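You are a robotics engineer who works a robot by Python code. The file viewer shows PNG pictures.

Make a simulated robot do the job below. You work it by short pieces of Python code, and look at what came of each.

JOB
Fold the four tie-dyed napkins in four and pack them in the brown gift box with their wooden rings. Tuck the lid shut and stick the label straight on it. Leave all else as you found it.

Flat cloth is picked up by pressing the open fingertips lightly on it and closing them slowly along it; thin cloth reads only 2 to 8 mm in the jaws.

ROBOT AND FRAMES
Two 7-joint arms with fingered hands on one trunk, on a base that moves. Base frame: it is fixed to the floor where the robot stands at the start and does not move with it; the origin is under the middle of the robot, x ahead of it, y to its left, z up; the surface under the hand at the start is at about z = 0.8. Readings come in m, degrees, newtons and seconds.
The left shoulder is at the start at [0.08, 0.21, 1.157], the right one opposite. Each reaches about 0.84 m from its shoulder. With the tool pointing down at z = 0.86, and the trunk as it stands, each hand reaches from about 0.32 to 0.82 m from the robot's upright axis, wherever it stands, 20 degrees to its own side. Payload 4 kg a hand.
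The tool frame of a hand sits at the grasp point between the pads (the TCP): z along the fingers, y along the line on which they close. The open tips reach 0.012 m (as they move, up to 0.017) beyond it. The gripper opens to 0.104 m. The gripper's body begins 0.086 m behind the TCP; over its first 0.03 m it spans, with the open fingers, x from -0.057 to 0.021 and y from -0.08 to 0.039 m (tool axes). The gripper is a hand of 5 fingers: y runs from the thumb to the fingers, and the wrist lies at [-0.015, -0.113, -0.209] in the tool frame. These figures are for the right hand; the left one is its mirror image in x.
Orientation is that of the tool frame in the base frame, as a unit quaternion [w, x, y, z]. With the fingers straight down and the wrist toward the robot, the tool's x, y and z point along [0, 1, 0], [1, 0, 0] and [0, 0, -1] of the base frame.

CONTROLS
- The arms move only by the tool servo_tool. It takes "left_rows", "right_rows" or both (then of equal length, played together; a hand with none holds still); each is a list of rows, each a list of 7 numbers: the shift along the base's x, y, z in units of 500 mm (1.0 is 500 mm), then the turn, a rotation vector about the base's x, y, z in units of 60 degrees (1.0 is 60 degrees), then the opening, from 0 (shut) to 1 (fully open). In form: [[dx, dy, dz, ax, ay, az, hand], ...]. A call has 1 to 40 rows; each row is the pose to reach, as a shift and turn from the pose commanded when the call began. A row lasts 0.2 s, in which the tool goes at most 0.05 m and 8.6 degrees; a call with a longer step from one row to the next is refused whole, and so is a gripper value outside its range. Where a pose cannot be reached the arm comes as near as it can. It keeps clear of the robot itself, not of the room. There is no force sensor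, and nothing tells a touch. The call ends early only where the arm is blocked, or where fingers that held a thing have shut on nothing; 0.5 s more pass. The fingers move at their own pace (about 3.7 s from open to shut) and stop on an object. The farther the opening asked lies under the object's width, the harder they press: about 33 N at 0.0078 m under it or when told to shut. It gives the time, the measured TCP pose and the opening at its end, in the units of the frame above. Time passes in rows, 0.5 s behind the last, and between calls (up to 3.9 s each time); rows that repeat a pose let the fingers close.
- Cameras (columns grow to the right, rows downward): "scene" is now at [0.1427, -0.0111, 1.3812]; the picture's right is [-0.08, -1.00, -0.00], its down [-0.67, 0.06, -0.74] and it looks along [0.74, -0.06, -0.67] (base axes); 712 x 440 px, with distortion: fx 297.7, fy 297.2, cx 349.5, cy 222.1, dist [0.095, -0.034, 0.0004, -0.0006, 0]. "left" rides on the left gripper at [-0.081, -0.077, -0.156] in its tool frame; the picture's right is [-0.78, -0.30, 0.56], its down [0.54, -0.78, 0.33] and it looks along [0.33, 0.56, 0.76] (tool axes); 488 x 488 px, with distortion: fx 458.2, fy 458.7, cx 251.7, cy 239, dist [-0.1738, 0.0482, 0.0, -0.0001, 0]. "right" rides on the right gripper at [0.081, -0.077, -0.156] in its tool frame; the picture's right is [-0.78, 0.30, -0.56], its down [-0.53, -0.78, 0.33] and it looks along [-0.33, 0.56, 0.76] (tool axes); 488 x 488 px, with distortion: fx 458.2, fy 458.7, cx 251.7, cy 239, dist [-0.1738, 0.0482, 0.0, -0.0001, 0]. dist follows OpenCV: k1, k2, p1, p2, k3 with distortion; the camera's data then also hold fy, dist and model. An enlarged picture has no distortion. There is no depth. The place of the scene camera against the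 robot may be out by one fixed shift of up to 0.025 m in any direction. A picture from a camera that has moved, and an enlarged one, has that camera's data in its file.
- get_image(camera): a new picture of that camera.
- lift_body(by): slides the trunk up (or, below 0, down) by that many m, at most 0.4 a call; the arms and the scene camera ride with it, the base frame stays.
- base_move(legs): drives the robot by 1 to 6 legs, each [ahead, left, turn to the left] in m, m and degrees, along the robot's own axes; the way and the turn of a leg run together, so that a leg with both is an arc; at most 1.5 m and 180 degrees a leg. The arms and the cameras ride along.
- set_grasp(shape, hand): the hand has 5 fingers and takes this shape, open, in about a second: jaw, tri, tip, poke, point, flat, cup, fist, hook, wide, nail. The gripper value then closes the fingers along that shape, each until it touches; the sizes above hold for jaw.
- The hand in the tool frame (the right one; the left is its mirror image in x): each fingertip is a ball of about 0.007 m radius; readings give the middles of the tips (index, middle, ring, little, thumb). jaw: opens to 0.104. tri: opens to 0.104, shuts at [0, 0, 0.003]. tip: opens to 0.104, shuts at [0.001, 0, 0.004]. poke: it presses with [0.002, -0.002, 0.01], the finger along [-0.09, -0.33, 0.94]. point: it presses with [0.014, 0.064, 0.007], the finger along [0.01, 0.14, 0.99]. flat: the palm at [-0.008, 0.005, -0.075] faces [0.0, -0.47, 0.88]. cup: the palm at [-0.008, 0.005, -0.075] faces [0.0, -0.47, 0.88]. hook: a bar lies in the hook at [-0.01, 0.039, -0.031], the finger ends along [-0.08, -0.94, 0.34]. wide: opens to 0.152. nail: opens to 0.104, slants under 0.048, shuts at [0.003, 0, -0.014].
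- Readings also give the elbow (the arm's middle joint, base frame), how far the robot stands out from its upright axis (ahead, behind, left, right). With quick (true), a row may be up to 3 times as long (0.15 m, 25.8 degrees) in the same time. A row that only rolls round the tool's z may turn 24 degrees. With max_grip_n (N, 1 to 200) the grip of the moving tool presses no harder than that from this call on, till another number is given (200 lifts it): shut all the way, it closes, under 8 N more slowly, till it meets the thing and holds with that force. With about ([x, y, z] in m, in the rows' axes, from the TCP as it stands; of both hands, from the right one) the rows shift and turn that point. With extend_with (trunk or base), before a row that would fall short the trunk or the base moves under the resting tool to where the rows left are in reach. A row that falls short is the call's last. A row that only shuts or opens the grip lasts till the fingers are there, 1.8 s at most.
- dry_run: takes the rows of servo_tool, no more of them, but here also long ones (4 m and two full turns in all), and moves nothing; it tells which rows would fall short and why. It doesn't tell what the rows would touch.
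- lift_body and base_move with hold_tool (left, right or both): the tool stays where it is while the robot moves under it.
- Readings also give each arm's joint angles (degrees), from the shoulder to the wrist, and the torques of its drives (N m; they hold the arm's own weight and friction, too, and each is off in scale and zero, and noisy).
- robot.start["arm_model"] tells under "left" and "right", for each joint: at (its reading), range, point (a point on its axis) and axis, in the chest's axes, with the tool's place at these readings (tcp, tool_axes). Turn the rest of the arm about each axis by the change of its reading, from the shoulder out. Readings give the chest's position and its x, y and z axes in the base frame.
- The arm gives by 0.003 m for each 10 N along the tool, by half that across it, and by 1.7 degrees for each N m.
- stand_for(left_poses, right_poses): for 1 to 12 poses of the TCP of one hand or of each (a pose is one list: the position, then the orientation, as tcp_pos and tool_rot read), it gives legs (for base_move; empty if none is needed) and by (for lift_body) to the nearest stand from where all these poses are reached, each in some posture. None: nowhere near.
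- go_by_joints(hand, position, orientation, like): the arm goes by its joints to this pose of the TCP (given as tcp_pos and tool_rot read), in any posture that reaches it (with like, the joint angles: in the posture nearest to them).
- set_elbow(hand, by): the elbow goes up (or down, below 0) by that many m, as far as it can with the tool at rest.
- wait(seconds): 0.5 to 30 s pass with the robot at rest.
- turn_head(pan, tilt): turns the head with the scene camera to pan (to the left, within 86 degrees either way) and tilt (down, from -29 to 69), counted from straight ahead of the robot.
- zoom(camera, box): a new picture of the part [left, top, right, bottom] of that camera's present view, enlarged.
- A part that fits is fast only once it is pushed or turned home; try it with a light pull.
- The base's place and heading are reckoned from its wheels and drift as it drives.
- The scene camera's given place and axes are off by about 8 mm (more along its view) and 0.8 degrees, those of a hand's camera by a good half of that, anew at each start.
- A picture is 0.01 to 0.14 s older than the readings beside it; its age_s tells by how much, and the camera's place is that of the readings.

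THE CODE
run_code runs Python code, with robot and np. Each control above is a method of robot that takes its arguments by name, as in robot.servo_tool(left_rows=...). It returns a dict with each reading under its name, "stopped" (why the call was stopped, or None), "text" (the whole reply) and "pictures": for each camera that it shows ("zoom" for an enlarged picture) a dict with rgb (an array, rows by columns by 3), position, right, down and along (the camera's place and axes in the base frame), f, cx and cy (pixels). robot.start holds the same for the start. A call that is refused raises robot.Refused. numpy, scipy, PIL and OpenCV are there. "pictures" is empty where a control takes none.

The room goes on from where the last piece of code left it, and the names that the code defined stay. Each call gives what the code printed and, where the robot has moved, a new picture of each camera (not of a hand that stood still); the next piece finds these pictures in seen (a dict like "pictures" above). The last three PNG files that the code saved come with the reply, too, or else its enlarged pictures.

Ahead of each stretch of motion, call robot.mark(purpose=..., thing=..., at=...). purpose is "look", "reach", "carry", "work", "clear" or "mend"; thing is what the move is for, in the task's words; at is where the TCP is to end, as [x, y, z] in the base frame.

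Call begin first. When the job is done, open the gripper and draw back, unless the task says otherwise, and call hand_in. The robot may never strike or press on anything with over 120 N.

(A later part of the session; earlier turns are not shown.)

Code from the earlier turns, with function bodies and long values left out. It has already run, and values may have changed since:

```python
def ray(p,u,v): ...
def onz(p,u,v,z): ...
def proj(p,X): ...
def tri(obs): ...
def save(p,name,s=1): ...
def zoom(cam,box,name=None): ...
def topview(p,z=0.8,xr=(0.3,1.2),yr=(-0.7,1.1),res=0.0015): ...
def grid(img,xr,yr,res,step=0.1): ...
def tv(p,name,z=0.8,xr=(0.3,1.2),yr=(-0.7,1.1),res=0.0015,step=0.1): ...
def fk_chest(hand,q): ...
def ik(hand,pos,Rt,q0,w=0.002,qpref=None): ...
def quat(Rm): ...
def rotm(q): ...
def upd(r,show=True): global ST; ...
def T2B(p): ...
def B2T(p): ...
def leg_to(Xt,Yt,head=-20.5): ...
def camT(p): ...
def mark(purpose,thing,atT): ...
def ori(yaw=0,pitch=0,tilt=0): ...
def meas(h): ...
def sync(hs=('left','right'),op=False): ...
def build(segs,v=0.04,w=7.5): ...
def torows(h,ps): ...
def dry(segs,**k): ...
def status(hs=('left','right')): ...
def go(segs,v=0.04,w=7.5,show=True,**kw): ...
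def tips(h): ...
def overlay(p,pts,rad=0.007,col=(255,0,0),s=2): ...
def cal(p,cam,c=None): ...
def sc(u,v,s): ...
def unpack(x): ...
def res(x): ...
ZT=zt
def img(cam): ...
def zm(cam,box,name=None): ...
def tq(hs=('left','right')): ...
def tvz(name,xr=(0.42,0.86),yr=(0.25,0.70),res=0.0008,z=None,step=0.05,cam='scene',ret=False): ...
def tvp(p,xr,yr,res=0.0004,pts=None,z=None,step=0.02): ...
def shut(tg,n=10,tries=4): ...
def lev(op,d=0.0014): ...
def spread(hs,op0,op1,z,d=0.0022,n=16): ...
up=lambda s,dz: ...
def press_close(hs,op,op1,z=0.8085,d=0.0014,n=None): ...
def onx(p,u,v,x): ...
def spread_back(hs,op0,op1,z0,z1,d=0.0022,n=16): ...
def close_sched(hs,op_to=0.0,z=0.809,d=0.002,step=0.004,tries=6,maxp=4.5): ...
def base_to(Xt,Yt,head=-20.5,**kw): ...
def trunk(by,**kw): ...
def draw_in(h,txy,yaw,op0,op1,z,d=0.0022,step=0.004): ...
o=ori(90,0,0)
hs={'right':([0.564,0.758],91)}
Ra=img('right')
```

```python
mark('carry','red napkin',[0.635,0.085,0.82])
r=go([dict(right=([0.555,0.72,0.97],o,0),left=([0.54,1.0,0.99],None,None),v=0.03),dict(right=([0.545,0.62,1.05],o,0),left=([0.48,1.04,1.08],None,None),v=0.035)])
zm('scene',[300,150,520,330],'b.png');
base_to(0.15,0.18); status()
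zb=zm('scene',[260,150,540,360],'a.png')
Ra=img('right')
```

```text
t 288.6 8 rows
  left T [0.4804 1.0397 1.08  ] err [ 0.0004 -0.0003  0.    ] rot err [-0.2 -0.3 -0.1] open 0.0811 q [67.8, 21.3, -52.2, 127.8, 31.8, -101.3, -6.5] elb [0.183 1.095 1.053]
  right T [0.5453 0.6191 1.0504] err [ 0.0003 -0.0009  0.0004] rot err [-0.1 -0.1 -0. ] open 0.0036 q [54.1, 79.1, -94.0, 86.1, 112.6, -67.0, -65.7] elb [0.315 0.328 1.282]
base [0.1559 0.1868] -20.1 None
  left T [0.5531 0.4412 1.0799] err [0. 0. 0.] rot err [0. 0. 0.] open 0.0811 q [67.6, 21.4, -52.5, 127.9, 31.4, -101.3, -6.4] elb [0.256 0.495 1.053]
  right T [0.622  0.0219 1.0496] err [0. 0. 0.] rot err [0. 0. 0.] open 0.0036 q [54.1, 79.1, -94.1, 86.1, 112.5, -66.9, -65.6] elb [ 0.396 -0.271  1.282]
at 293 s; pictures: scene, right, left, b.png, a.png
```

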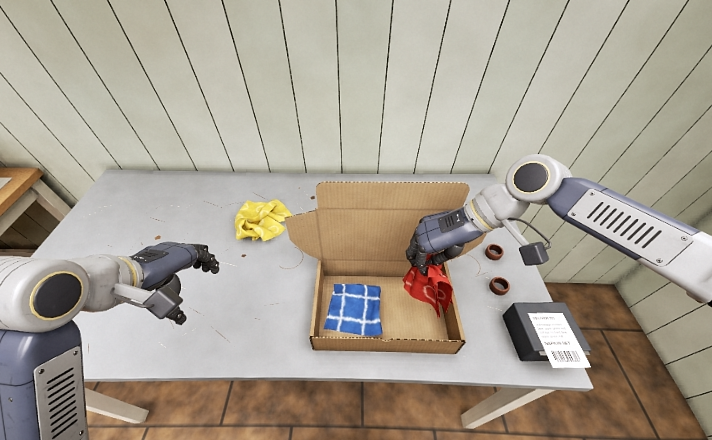

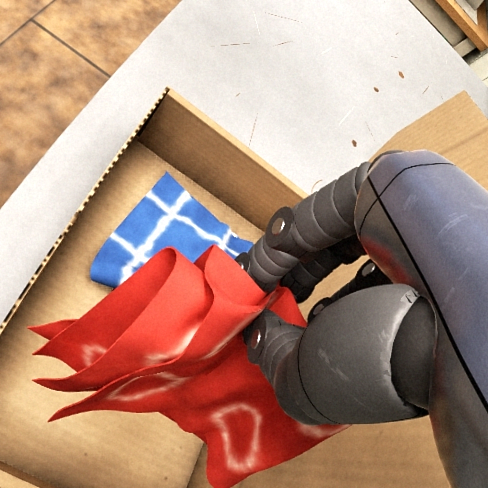

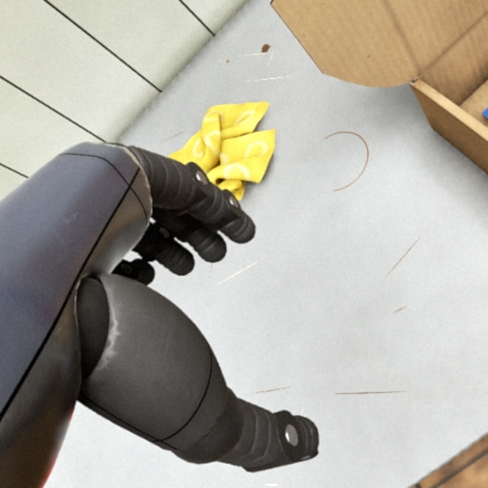

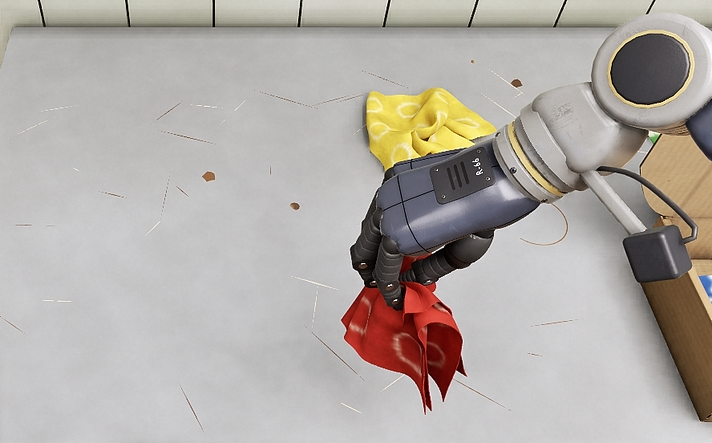

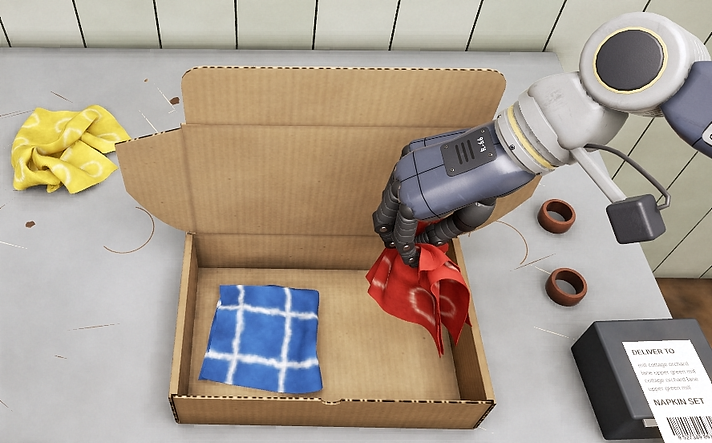

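```python
print('FLbot',onz(zb,179,423,ZT),'FRbot',onz(zb,476,428,ZT),'FLtop',onz(zb,170,396,0.897),'FRtop',onz(zb,495,402,0.897),'BLtop',onz(zb,187,233,0.897))
print('rings',onz(zb,567,283,0.825),onz(zb,557,212,0.825))
o2=ori(90,-2,0)
segs=[dict(right=([0.638,-0.015,0.99],o,0),v=0.03),dict(right=([0.638,-0.022,0.92],o,0),v=0.02),dict(right=([0.638,0.005,0.895],o,0),v=0.012),dict(right=([0.638,0.06,0.853],o2,0),v=0.014),dict(right=([0.638,0.105,0.826],o2,0),v=0.014)]
dry(segs)
```

```text
FLbot [0.5425 0.2651 0.8012] FRbot [ 0.5401 -0.074   0.8012] FLtop [0.5392 0.2655 0.897 ] FRtop [ 0.5362 -0.0672  0.897 ] BLtop [0.7382 0.2633 0.897 ]
rings [ 0.7133 -0.2221  0.825 ] [ 0.8247 -0.2426  0.825 ]
20 rows: every row is in reach
right fingertips at the last pose, as now bent (base frame): [[0.629, -0.114, 0.824], [0.649, -0.114, 0.821], [0.663, -0.129, 0.827], [0.677, -0.133, 0.839], [0.639, -0.122, 0.829]]
at 293 s; pictures: scene
```

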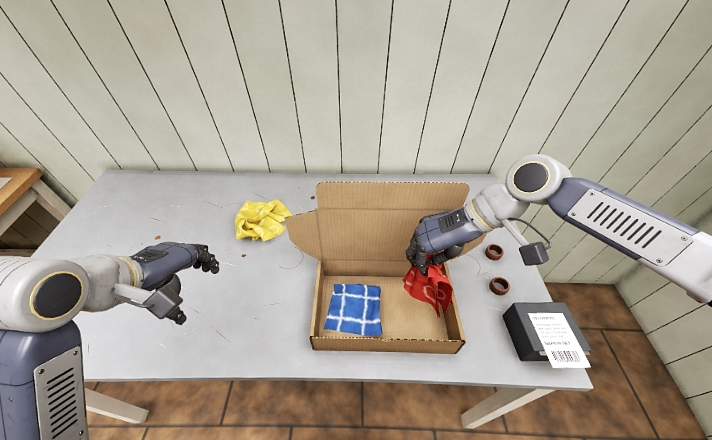

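```python
r=go(segs)
zb=zm('scene',[295,240,485,365],'a.png')
Ra=img('right')
```

```text
t 297.5 20 rows
  right T [0.6376 0.1056 0.8265] err [-0.0004  0.0006  0.0005] rot err [-0.3  0.1  0.1] open 0.0036 q [33.9, 53.4, -99.7, 55.2, 106.6, -49.9, -83.8] elb [ 0.428 -0.172  1.16 ]
at 298 s; pictures: scene, right, a.png
```

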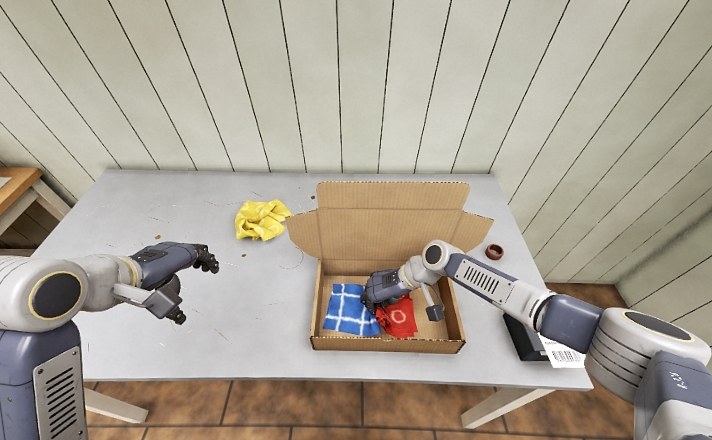

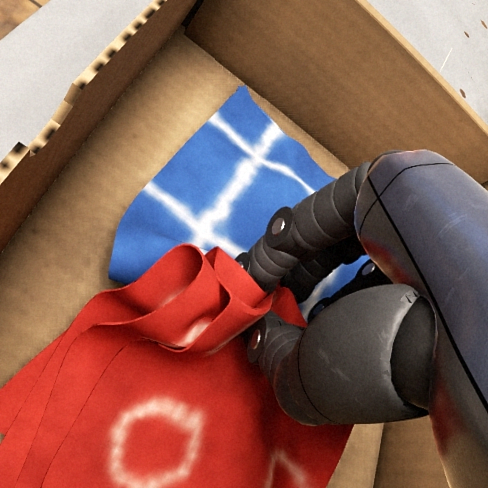

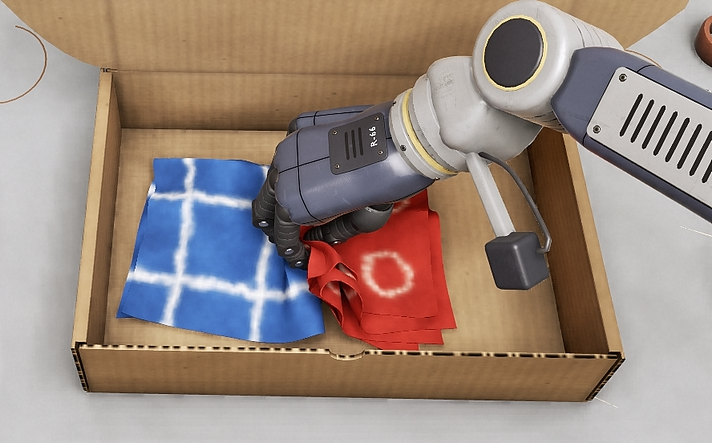

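```python
mark('clear','red napkin',[0.62,0.08,0.97])
r=go([dict(right=([0.64,0.103,0.818],ori(90,-7,0),0.0),n=2),dict(right=([0.648,0.072,0.8178],ori(90,-6,0),0.06),n=12),
      dict(right=([0.648,0.072,0.845],ori(90,-6,0),0.064),n=2),dict(right=([0.62,0.11,0.98],ori(70,0,0),0.07),v=0.03)])
zb=zm('scene',[295,240,485,365],'a.png')
Ra=img('right'); save(tvp(Ra,(0.52,0.76),(-0.08,0.28),z=0.81,res=0.0005),'b.png')
```

```text
t 302.2 21 rows
  right T [0.6199 0.1106 0.9804] err [-0.0001  0.0006  0.0004] rot err [-0.1  0.1  0. ] open 0.0682 q [45.8, 74.1, -106.0, 92.4, 89.8, -41.0, -27.9] elb [ 0.427 -0.242  1.261]
at 302 s; pictures: scene, right, a.png, b.png
```

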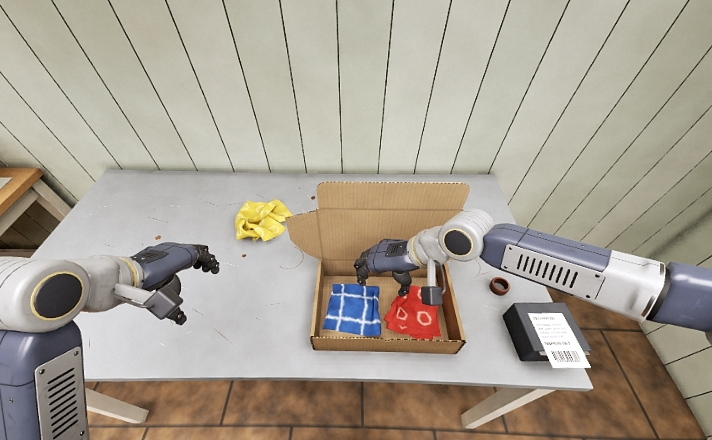

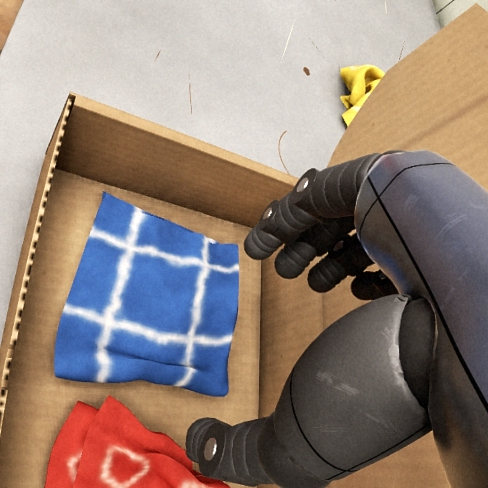

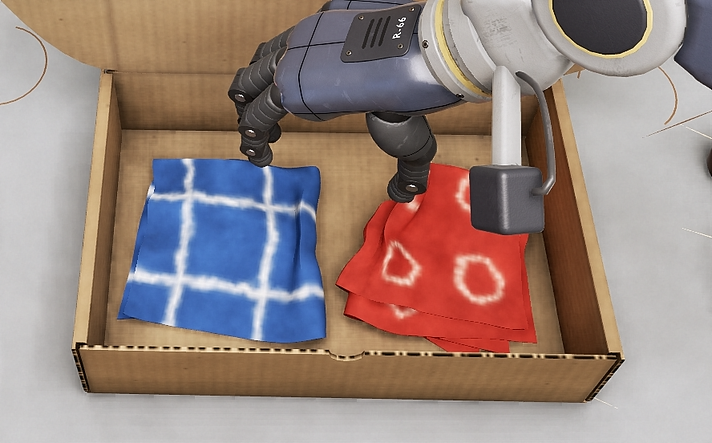

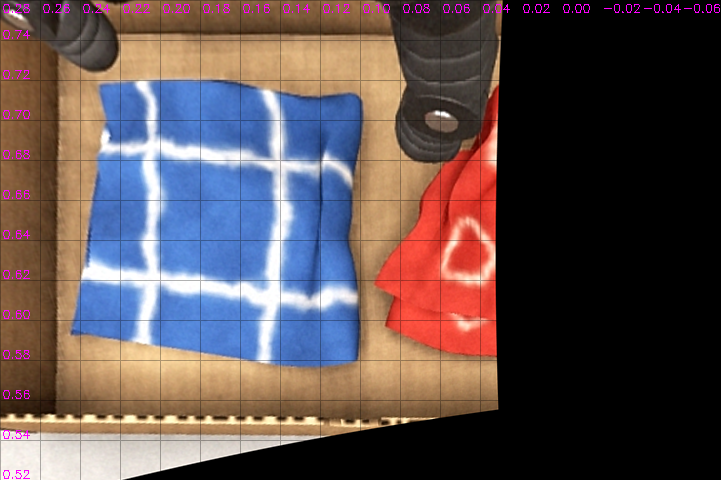

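```python
mark('reach','yellow napkin',[0.9,0.42,0.9])
r=go([dict(right=([0.52,-0.10,1.09],ori(15,0,0),0.07))])
zb=zm('scene',[295,240,485,365],'b.png')
base_to(0.2,0.50); trunk(-0.07); status()
zy=zm('scene',[300,190,420,275],'a.png')
q=tvz('c.png',xr=(0.7,1.18),yr=(0.1,0.75),res=0.0007)
```

```text
t 304.4 8 rows
  right T [ 0.52   -0.0997  1.09  ] err [0.     0.0003 0.    ] rot err [-0.   0.2 -0. ] open 0.0682 q [99.5, 91.6, -101.4, 130.2, 69.9, -45.3, 23.2] elb [ 0.17  -0.314  1.348]
base [0.2013 0.5057] -20.4 None
chest z 1.2667 None
  left T [0.5997 0.7578 1.0108] err [0. 0. 0.] rot err [0. 0. 0.] open 0.0811 q [67.2, 21.8, -52.2, 127.7, 31.6, -101.4, -6.0] elb [0.305 0.815 0.984]
  right T [0.5624 0.2169 1.021 ] err [0. 0. 0.] rot err [0. 0. 0.] open 0.0682 q [99.4, 91.7, -101.3, 130.2, 69.9, -45.3, 23.2] elb [0.212 0.004 1.28 ]
at 308 s; pictures: scene, right, left, b.png, a.png, c.png
```

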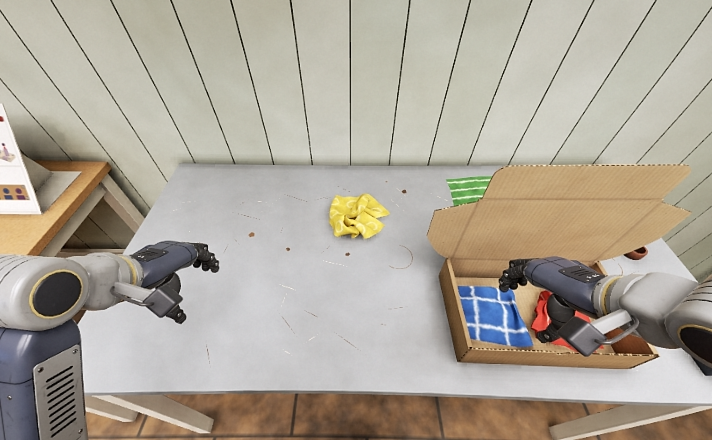

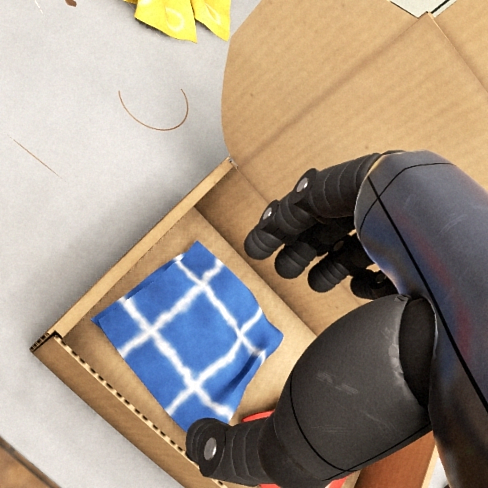

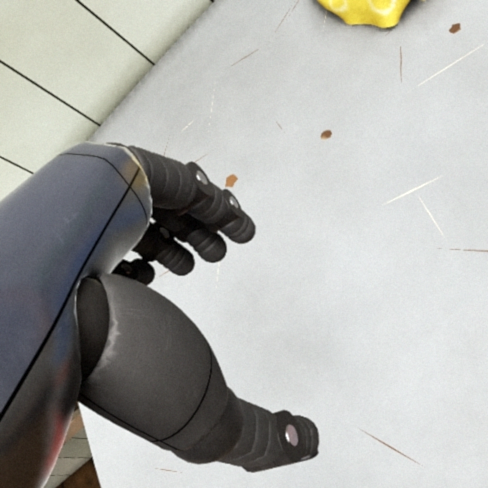

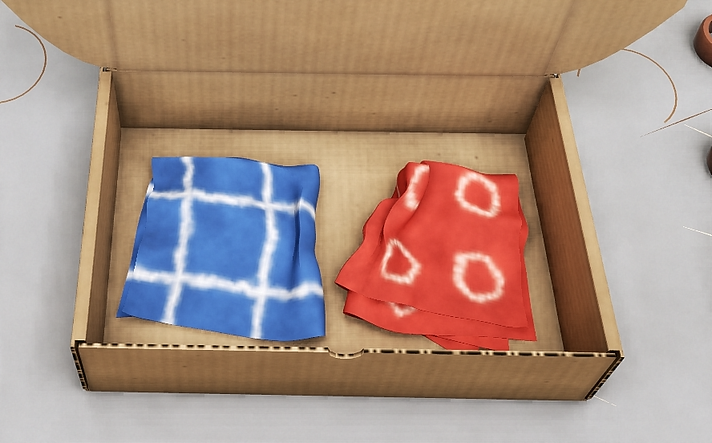

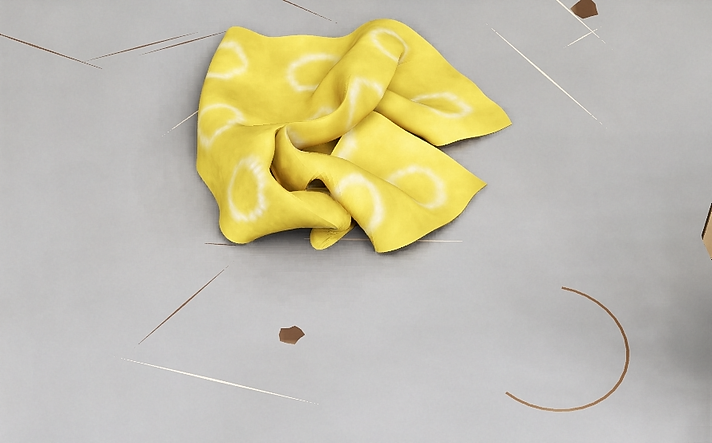

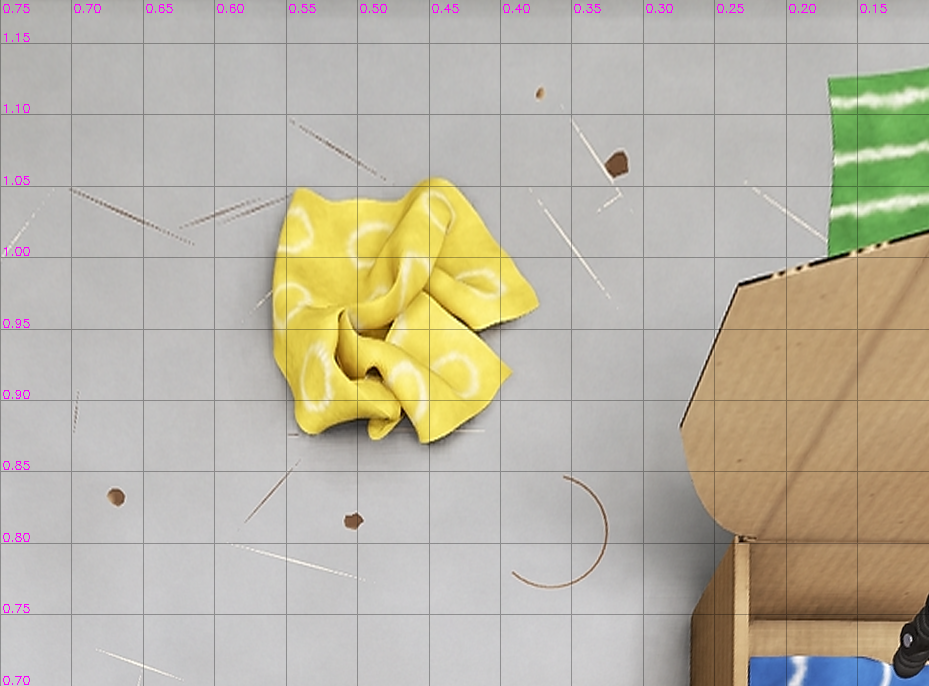

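```python
segs=[dict(left=([0.80,0.56,0.93],ori(-15,-1.5,0),0.06)),dict(left=([0.90,0.46,0.88],ori(-12,-1.6,0),0.045)),dict(left=([0.918,0.422,0.85],ori(-8,-1.8,0),0.04),v=0.025),dict(left=([0.918,0.422,0.809],None,None))]
dry(segs)
```

```text
17 rows: left hand would fall short: row 14, 15, 16, 17 (row 14: joint 4 at its end (1 is at the shoulder); short by 0.007 m and 1.0 degrees; the last pose is in reach with the trunk moved by -0.15 m; with extend_with the robot looks for a place from which the rows are in reach)
left fingertips at the last pose, as now bent (base frame): [[1.046, 0.047, 0.805], [1.054, 0.062, 0.805], [1.063, 0.076, 0.808], [1.067, 0.09, 0.822], [0.965, 0.097, 0.803]]
at 308 s; pictures: scene
```

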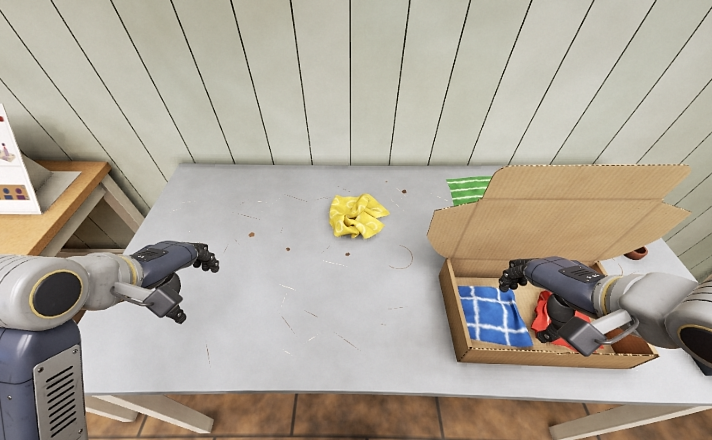

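```python
r=go([dict(right=([0.57,0.36,1.04],ori(12,0,0),0.06),left=([0.70,0.64,1.03],ori(-15,-1.5,0),0.06))])
trunk(-0.1)
segs=[dict(left=([0.84,0.53,0.91],ori(-15,-1.5,0),0.05)),dict(left=([0.90,0.46,0.88],ori(-12,-1.6,0),0.045)),dict(left=([0.916,0.424,0.85],ori(-8,-1.8,0),0.04),v=0.025)]
d=dry(segs+[dict(left=([0.918,0.422,0.809],None,None))])
if 'every row' in d['text']: r=go(segs)
La=img('left'); save(tvp(La,(0.85,1.05),(0.33,0.55),pts=tips('left'),res=0.0003,z=ZT+0.005),'b.png'); print(tips('left'))
```

```text
t 310.4 4 rows
  left T [0.7002 0.6407 1.0279] err [ 0.0002  0.0007 -0.0021] rot err [-0.   0.3  0.2] open 0.0595 q [34.9, 41.3, -52.1, 110.3, 27.6, -93.9, 19.0] elb [0.425 0.838 1.032]
  right T [0.5712 0.3596 1.0381] err [ 0.0012 -0.0004 -0.0019] rot err [ 0.  -0.2  0.2] open 0.0593 q [60.9, 86.3, -94.5, 137.0, 49.8, -74.4, 69.0] elb [0.408 0.025 1.248]
chest z 1.1661 None
12 rows: every row is in reach
left fingertips at the last pose, as now bent (base frame): [[1.037, 0.051, 0.807], [1.045, 0.065, 0.807], [1.054, 0.08, 0.811], [1.058, 0.093, 0.821], [0.975, 0.091, 0.805]]
t 315.4 10 rows
  left T [0.9153 0.4234 0.8498] err [-0.0007 -0.0006 -0.0002] rot err [-0.  -0.  -0.2] open 0.041 q [-20.7, 73.5, -46.2, 16.6, 24.2, -50.7, 32.4] elb [0.55  0.63  1.068]
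[[0.9411 0.414  0.8472]
 [0.9435 0.4298 0.8467]
 [0.9468 0.447  0.8497]
 [0.9508 0.4612 0.8632]
 [0.8889 0.4273 0.8463]]
at 315 s; pictures: scene, right, left, b.png
```

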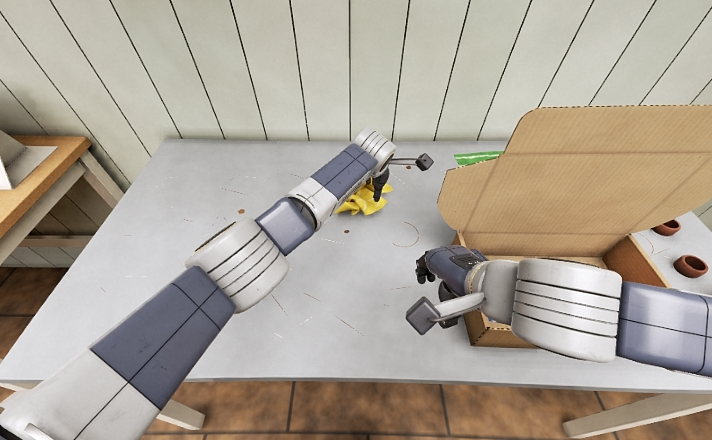

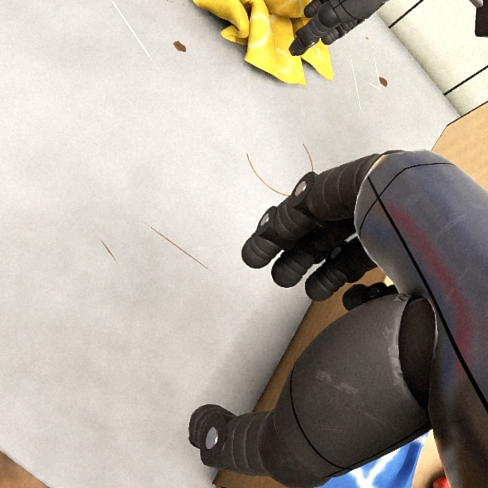

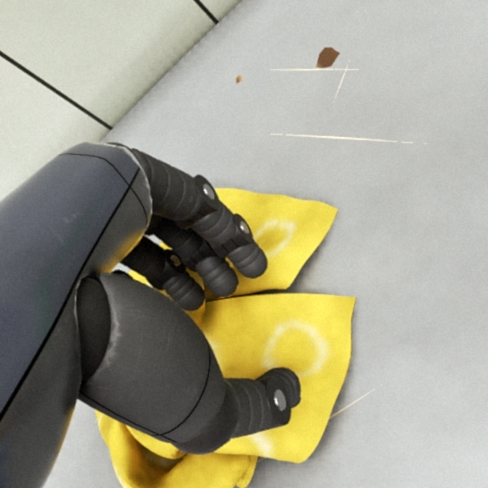

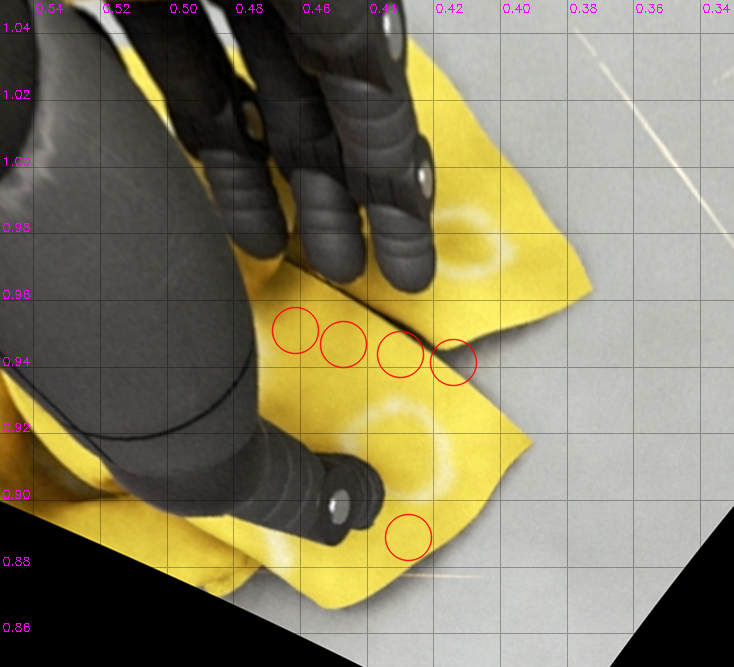

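```python
mark('work','yellow napkin',[0.911,0.428,0.809])
r=go([dict(left=([0.911,0.428,0.825],ori(-3,-1.8,0),0.038),n=2),dict(left=([0.911,0.428,0.8092],ori(-3,-1.8,0),0.038),n=3)])
r=close_sched({'left':([0.911,0.428],-3)},z=0.8092,d=0.0017)
print(tips('left')); zm('left',[150,200,400,450],'a.png');
```

```text
t 316.9 5 rows
  left T [0.9103 0.4268 0.812 ] err [-0.0007 -0.0012  0.0028] rot err [ 0.1 -0.2 -0.3] open 0.0393 q [-23.4, 71.7, -47.4, 11.4, 20.6, -46.8, 40.4] elb [0.544 0.619 1.059]
  left T [0.9107 0.4271 0.8128] err [-0.0003 -0.0009  0.0036] rot err [ 0.2 -0.2 -0.4] open 0.0 q [-21.0, 68.8, -49.4, 18.1, 17.4, -47.4, 44.5] elb [0.542 0.632 1.046]
[[0.9166 0.419  0.8078]
 [0.914  0.4388 0.8072]
 [0.9126 0.455  0.8134]
 [0.9143 0.4687 0.8261]
 [0.9201 0.4278 0.8134]]
at 320 s; pictures: scene, left, a.png
```

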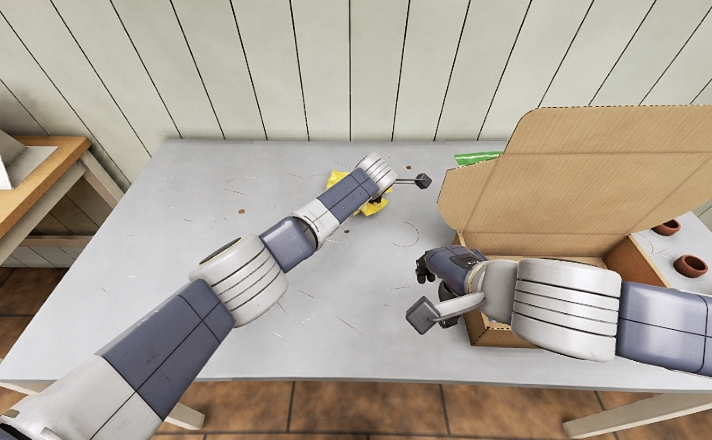

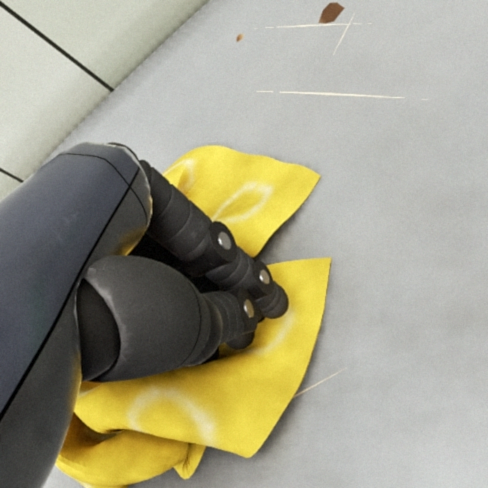

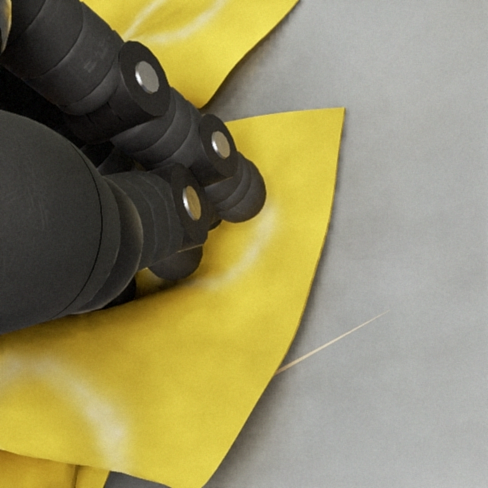

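```python
mark('mend','yellow napkin',[0.911,0.435,0.809])
r=go([dict(left=([0.911,0.428,0.83],None,0.004),n=2),dict(left=([0.908,0.436,0.835],ori(-3,-2.0,0),0.056),n=9)])
La=img('left'); save(tvp(La,(0.83,1.03),(0.33,0.55),pts=tips('left'),res=0.0003,z=ZT+0.005),'b.png'); print(tips('left'))
zm('right',[180,0,380,130],'a.png');
```

```text
t 322.8 11 rows
  left T [0.9069 0.4353 0.835 ] err [-0.0011 -0.0007  0.    ] rot err [ 0.2 -0.2 -0.3] open 0.0543 q [-18.4, 69.6, -47.8, 23.2, 19.4, -53.8, 41.1] elb [0.547 0.643 1.049]
[[0.9416 0.4272 0.8319]
 [0.9422 0.4434 0.8327]
 [0.9444 0.4613 0.8355]
 [0.9466 0.4756 0.8482]
 [0.8714 0.4375 0.8299]]
at 323 s; pictures: scene, left, b.png, a.png
```

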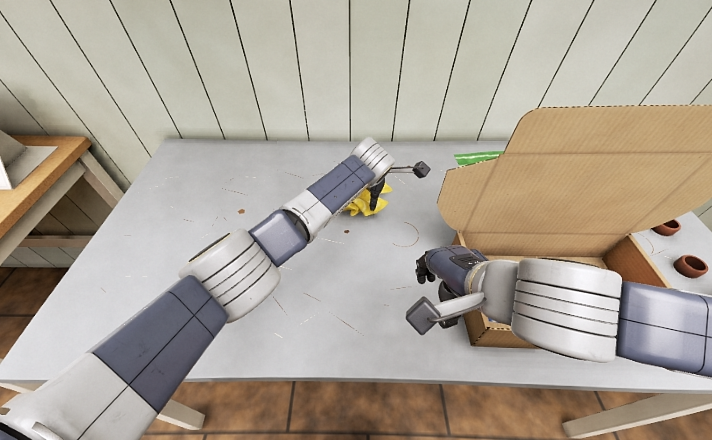

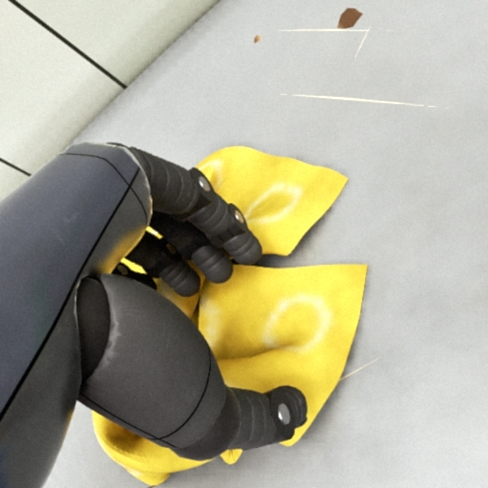

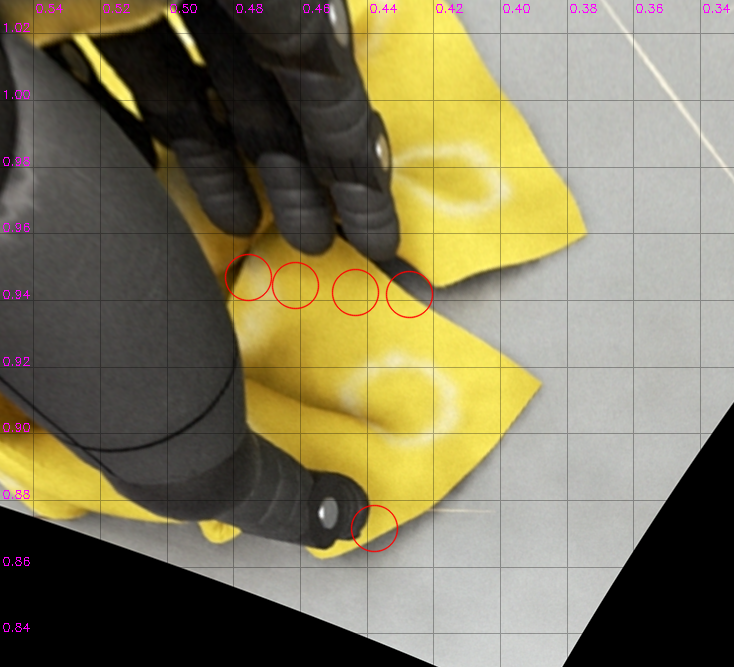

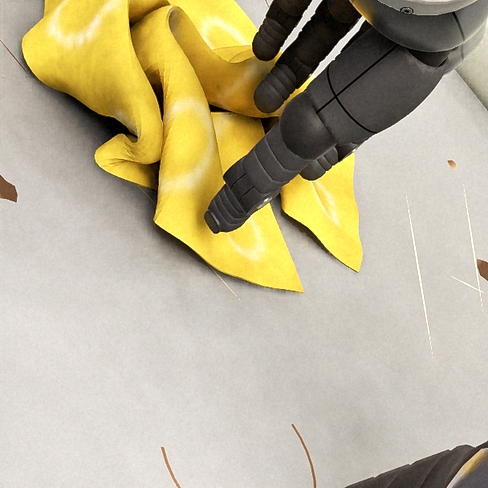

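```python
mark('work','yellow napkin',[0.908,0.437,0.809])
r=go([dict(left=([0.908,0.437,0.825],ori(-3,-2.2,0),0.045),n=2),dict(left=([0.908,0.437,0.8088],ori(-3,-2.2,0),0.045),n=3)])
r=close_sched({'left':([0.908,0.437],-3)},op_to=0.022,z=0.8088,d=0.0023,maxp=5.5)
print(tips('left')); zm('left',[150,200,400,450],'a.png');
```

```text
t 324.2 5 rows
  left T [0.9073 0.4357 0.8125] err [-0.0007 -0.0013  0.0037] rot err [ 0.1 -0.  -0.5] open 0.0446 q [-20.1, 69.0, -47.4, 18.4, 19.1, -49.4, 41.0] elb [0.544 0.636 1.046]
  left T [0.9068 0.436  0.8091] err [-0.0012 -0.001   0.0003] rot err [-0.1 -0.2 -0.4] open 0.0199 q [-18.8, 67.3, -48.3, 21.7, 17.5, -49.4, 43.1] elb [0.542 0.644 1.038]
[[0.9179 0.4299 0.8076]
 [0.923  0.4459 0.8079]
 [0.9233 0.4634 0.8098]
 [0.9253 0.4778 0.8216]
 [0.9044 0.436  0.8104]]
at 326 s; pictures: scene, left, a.png
```

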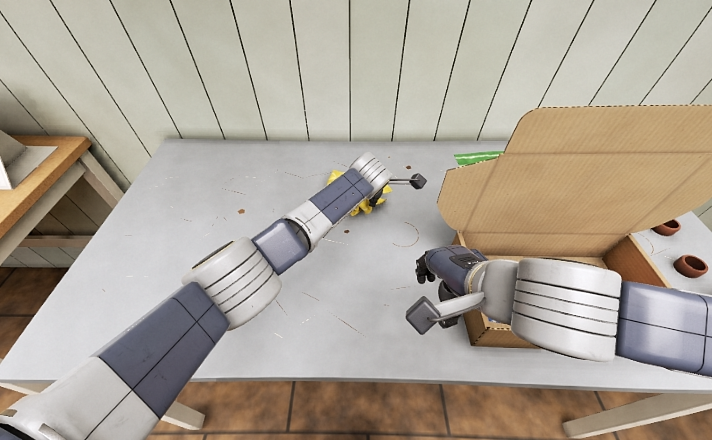

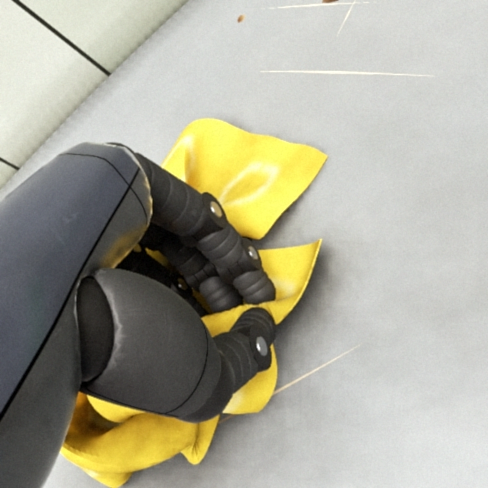

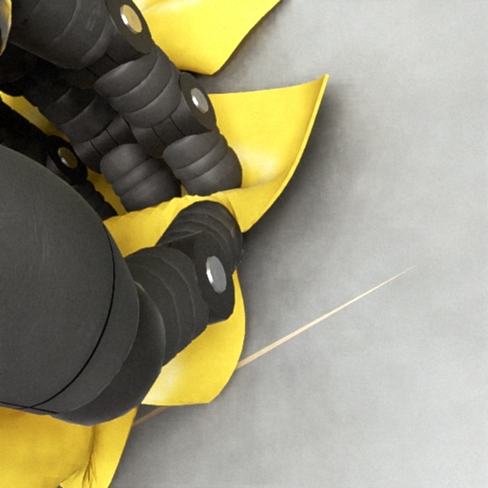

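```python
r=close_sched({'left':([0.908,0.437],-3)},z=0.8092,d=0.002,maxp=5)
r=go([dict(left=([0.895,0.44,0.83],ori(-3,0,0),0),v=0.015),dict(left=([0.80,0.48,0.86],ori(-10,0,0),0),v=0.025),dict(left=([0.70,0.60,0.87],ori(-20,0,0),0),v=0.025)])
zy=zm('scene',[260,150,440,280],'a.png')
```

```text
left T [0.9071 0.4365 0.8101] err [-0.0009 -0.0005  0.0007] rot err [-0.   0.1 -0.4] open 0.0055 q [-17.9, 66.2, -49.3, 24.3, 15.8, -49.4, 45.0] elb [0.541 0.649 1.033]
t 332.6 14 rows
  left T [0.6998 0.5994 0.8698] err [-0.0002 -0.0006 -0.0002] rot err [-0.1 -0.2 -0.5] open 0.0032 q [34.5, 36.2, -60.6, 105.0, 24.2, -83.8, 17.3] elb [0.409 0.827 0.919]
at 333 s; pictures: scene, left, a.png
```

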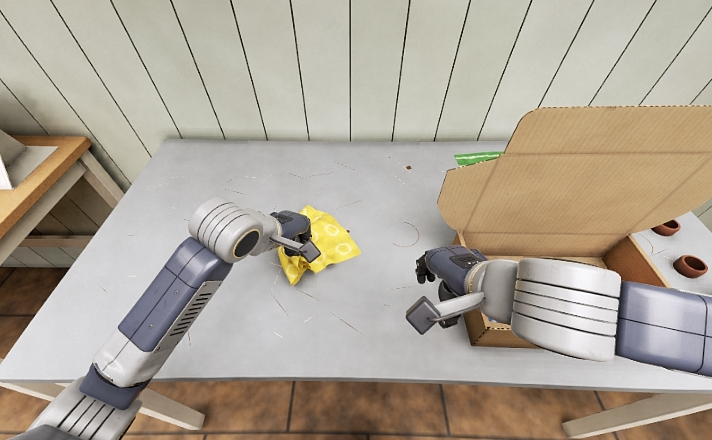

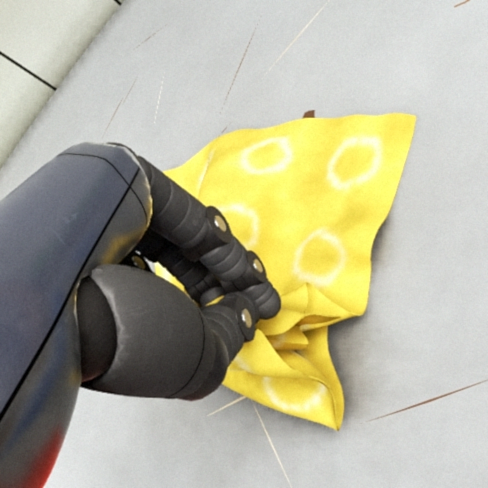

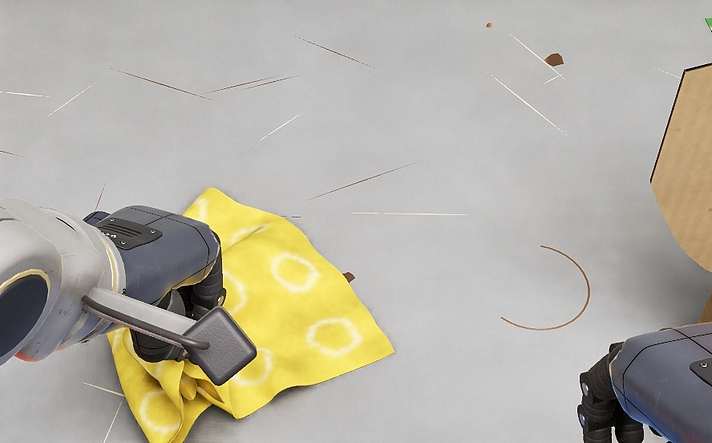

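```python
r=go([dict(left=([0.68,0.675,0.87],ori(-35,0,0),0),right=([0.66,0.43,0.90],ori(12,-1.8,0),0.05),v=0.022)])
q=tvz('a.png',xr=(0.6,0.98),yr=(0.36,0.8),res=0.0006,z=ZT+0.005)
```

```text
t 334.8 6 rows
  left T [0.6794 0.6753 0.8699] err [-0.0006  0.0003 -0.0001] rot err [-0.1 -0.2 -0.4] open 0.003 q [52.9, 34.6, -60.1, 106.7, 43.2, -84.0, -11.9] elb [0.364 0.857 0.914]
  right T [0.6589 0.4304 0.9005] err [-0.0011  0.0004  0.0005] rot err [ 0.   0.1 -0.1] open 0.0496 q [39.3, 80.2, -98.0, 115.9, 40.9, -72.7, 72.4] elb [0.497 0.094 1.118]
at 335 s; pictures: scene, right, left, a.png
```

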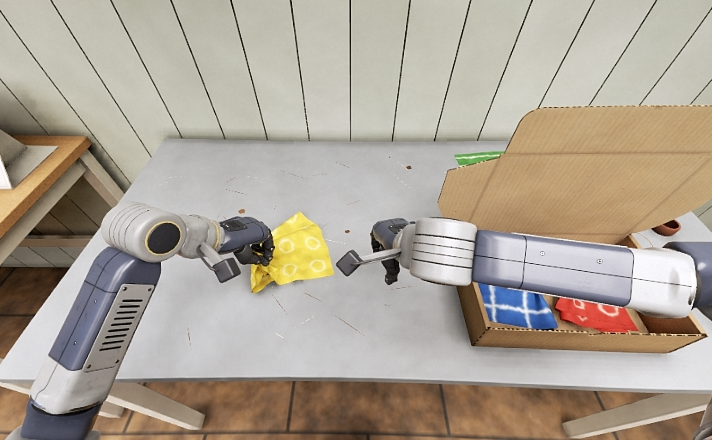

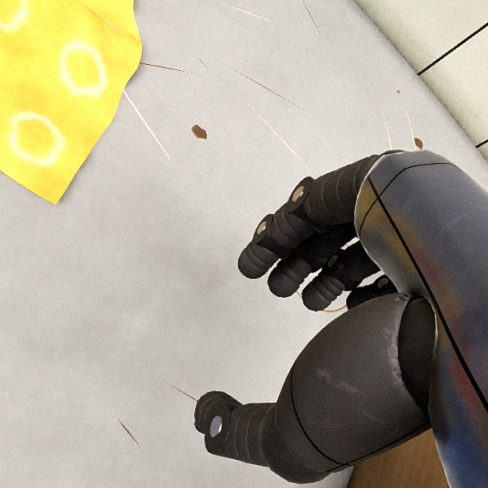

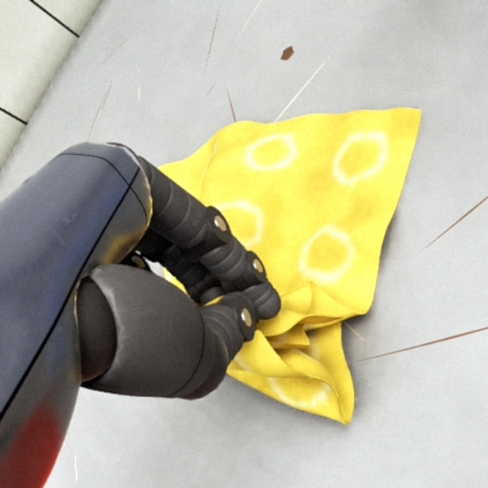

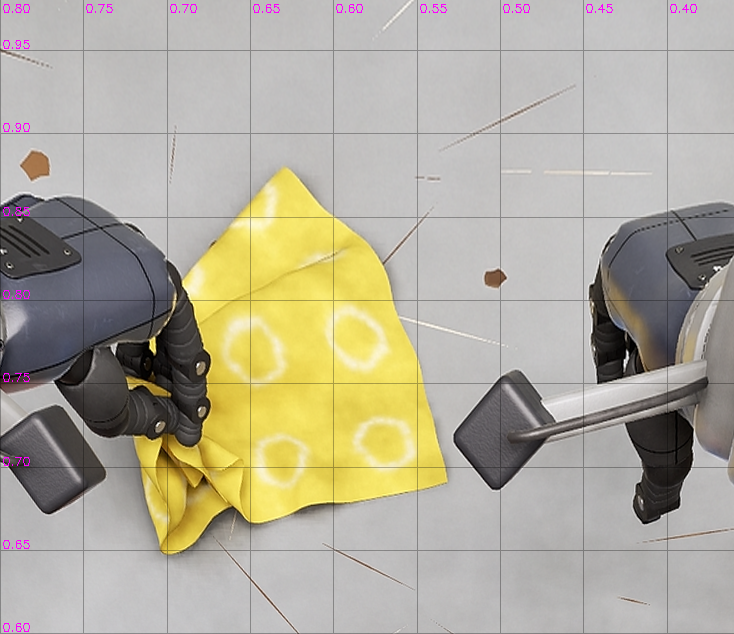

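```python
segs=[dict(left=([0.675,0.69,0.895],ori(-60,-25,0),0),right=([0.70,0.50,0.875],ori(24,-1.8,0),0.055),v=0.022),
      dict(right=([0.727,0.565,0.845],ori(24,-1.8,0),0.055),v=0.022)]
d=dry(segs+[dict(right=([0.73,0.58,0.809],None,None))])
if 'every row' in d['text']: r=go(segs)
Ra=img('right'); save(tvp(Ra,(0.64,0.86),(0.5,0.74),pts=tips('right'),res=0.0003,z=ZT+0.004),'b.png'); print(tips('right'))
```

```text
10 rows: every row is in reach
left fingertips at the last pose, as now bent (base frame): [[0.869, 0.401, 0.895], [0.887, 0.401, 0.897], [0.902, 0.409, 0.896], [0.916, 0.416, 0.909], [0.876, 0.405, 0.901]]
right fingertips at the last pose, as now bent (base frame): [[0.918, 0.296, 0.806], [0.919, 0.28, 0.806], [0.92, 0.263, 0.81], [0.923, 0.248, 0.822], [0.853, 0.287, 0.805]]
t 337.8 9 rows
  left T [0.6744 0.6892 0.8951] err [-0.0006 -0.0008  0.0001] rot err [-0.4 -0.2  0. ] open 0.003 q [64.9, 29.1, -52.5, 97.7, 79.5, -81.6, -57.0] elb [0.323 0.846 0.897]
  right T [0.7254 0.5661 0.8452] err [-0.0016  0.0011  0.0002] rot err [-0.   0.1 -0.3] open 0.054 q [13.0, 75.8, -98.2, 85.6, 41.7, -59.2, 63.4] elb [0.559 0.211 1.094]
[[0.7543 0.5859 0.8426]
 [0.7611 0.5693 0.8421]
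 [0.7689 0.5542 0.8459]
 [0.7764 0.5416 0.8586]
 [0.6941 0.5517 0.8412]]
at 338 s; pictures: scene, right, left, b.png
```

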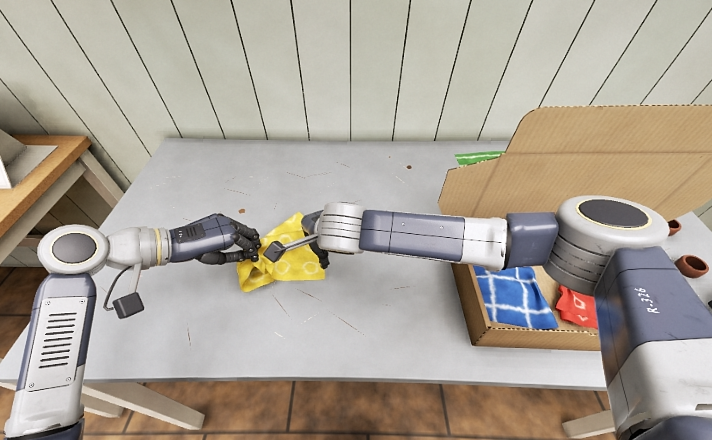

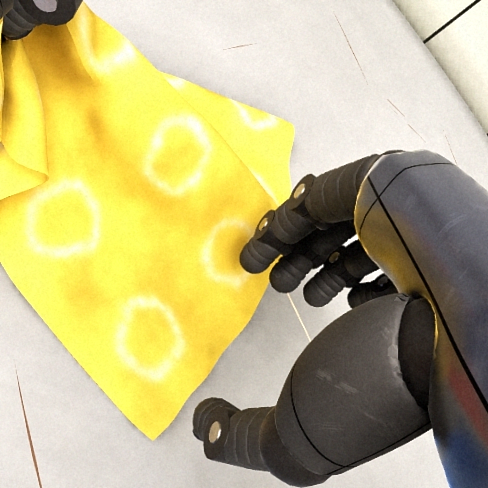

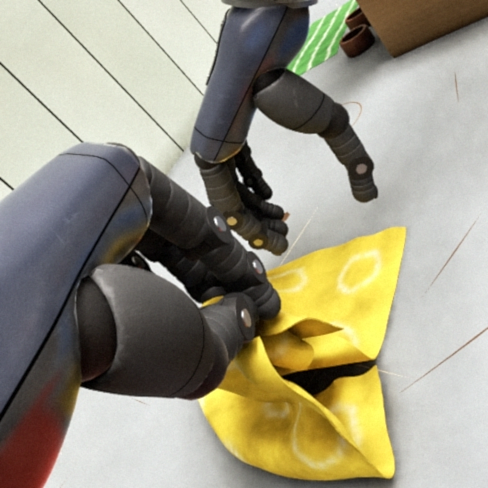

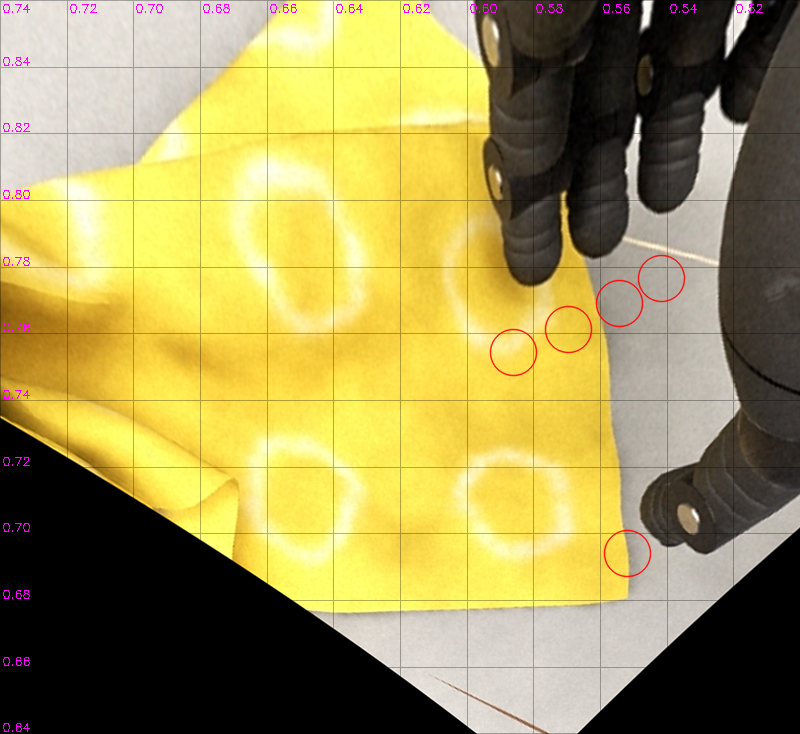

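```python
Lring=zm('left',[280,0,420,110],'c.png')
zm('left',[270,200,430,400],'b.png')
mark('work','yellow napkin',[0.722,0.571,0.809])
r=go([dict(right=([0.722,0.571,0.825],ori(15,-1.9,0),0.052),n=2),dict(right=([0.722,0.571,0.8088],ori(15,-1.9,0),0.052),n=3)])
r=close_sched({'right':([0.722,0.571],15)},op_to=0.026,z=0.8088,d=0.002,maxp=5)
print(tips('right')); zm('right',[100,200,380,480],'a.png');
```

```text
t 339.1 5 rows
  right T [0.7202 0.5722 0.8133] err [-0.0018  0.0012  0.0045] rot err [ 0.1  0.4 -0.1] open 0.0526 q [8.8, 70.8, -98.7, 82.3, 34.3, -64.1, 74.2] elb [0.558 0.233 1.07 ]
  right T [0.7211 0.5723 0.8107] err [-0.0009  0.0013  0.0017] rot err [-0.  -0.  -0.1] open 0.0175 q [8.8, 70.8, -99.9, 82.6, 32.6, -63.5, 75.8] elb [0.559 0.233 1.071]
[[0.7306 0.5813 0.8091]
 [0.7392 0.5659 0.8088]
 [0.7423 0.5482 0.8112]
 [0.7474 0.5349 0.823 ]
 [0.718  0.572  0.8126]]
at 341 s; pictures: scene, right, c.png, b.png, a.png
```

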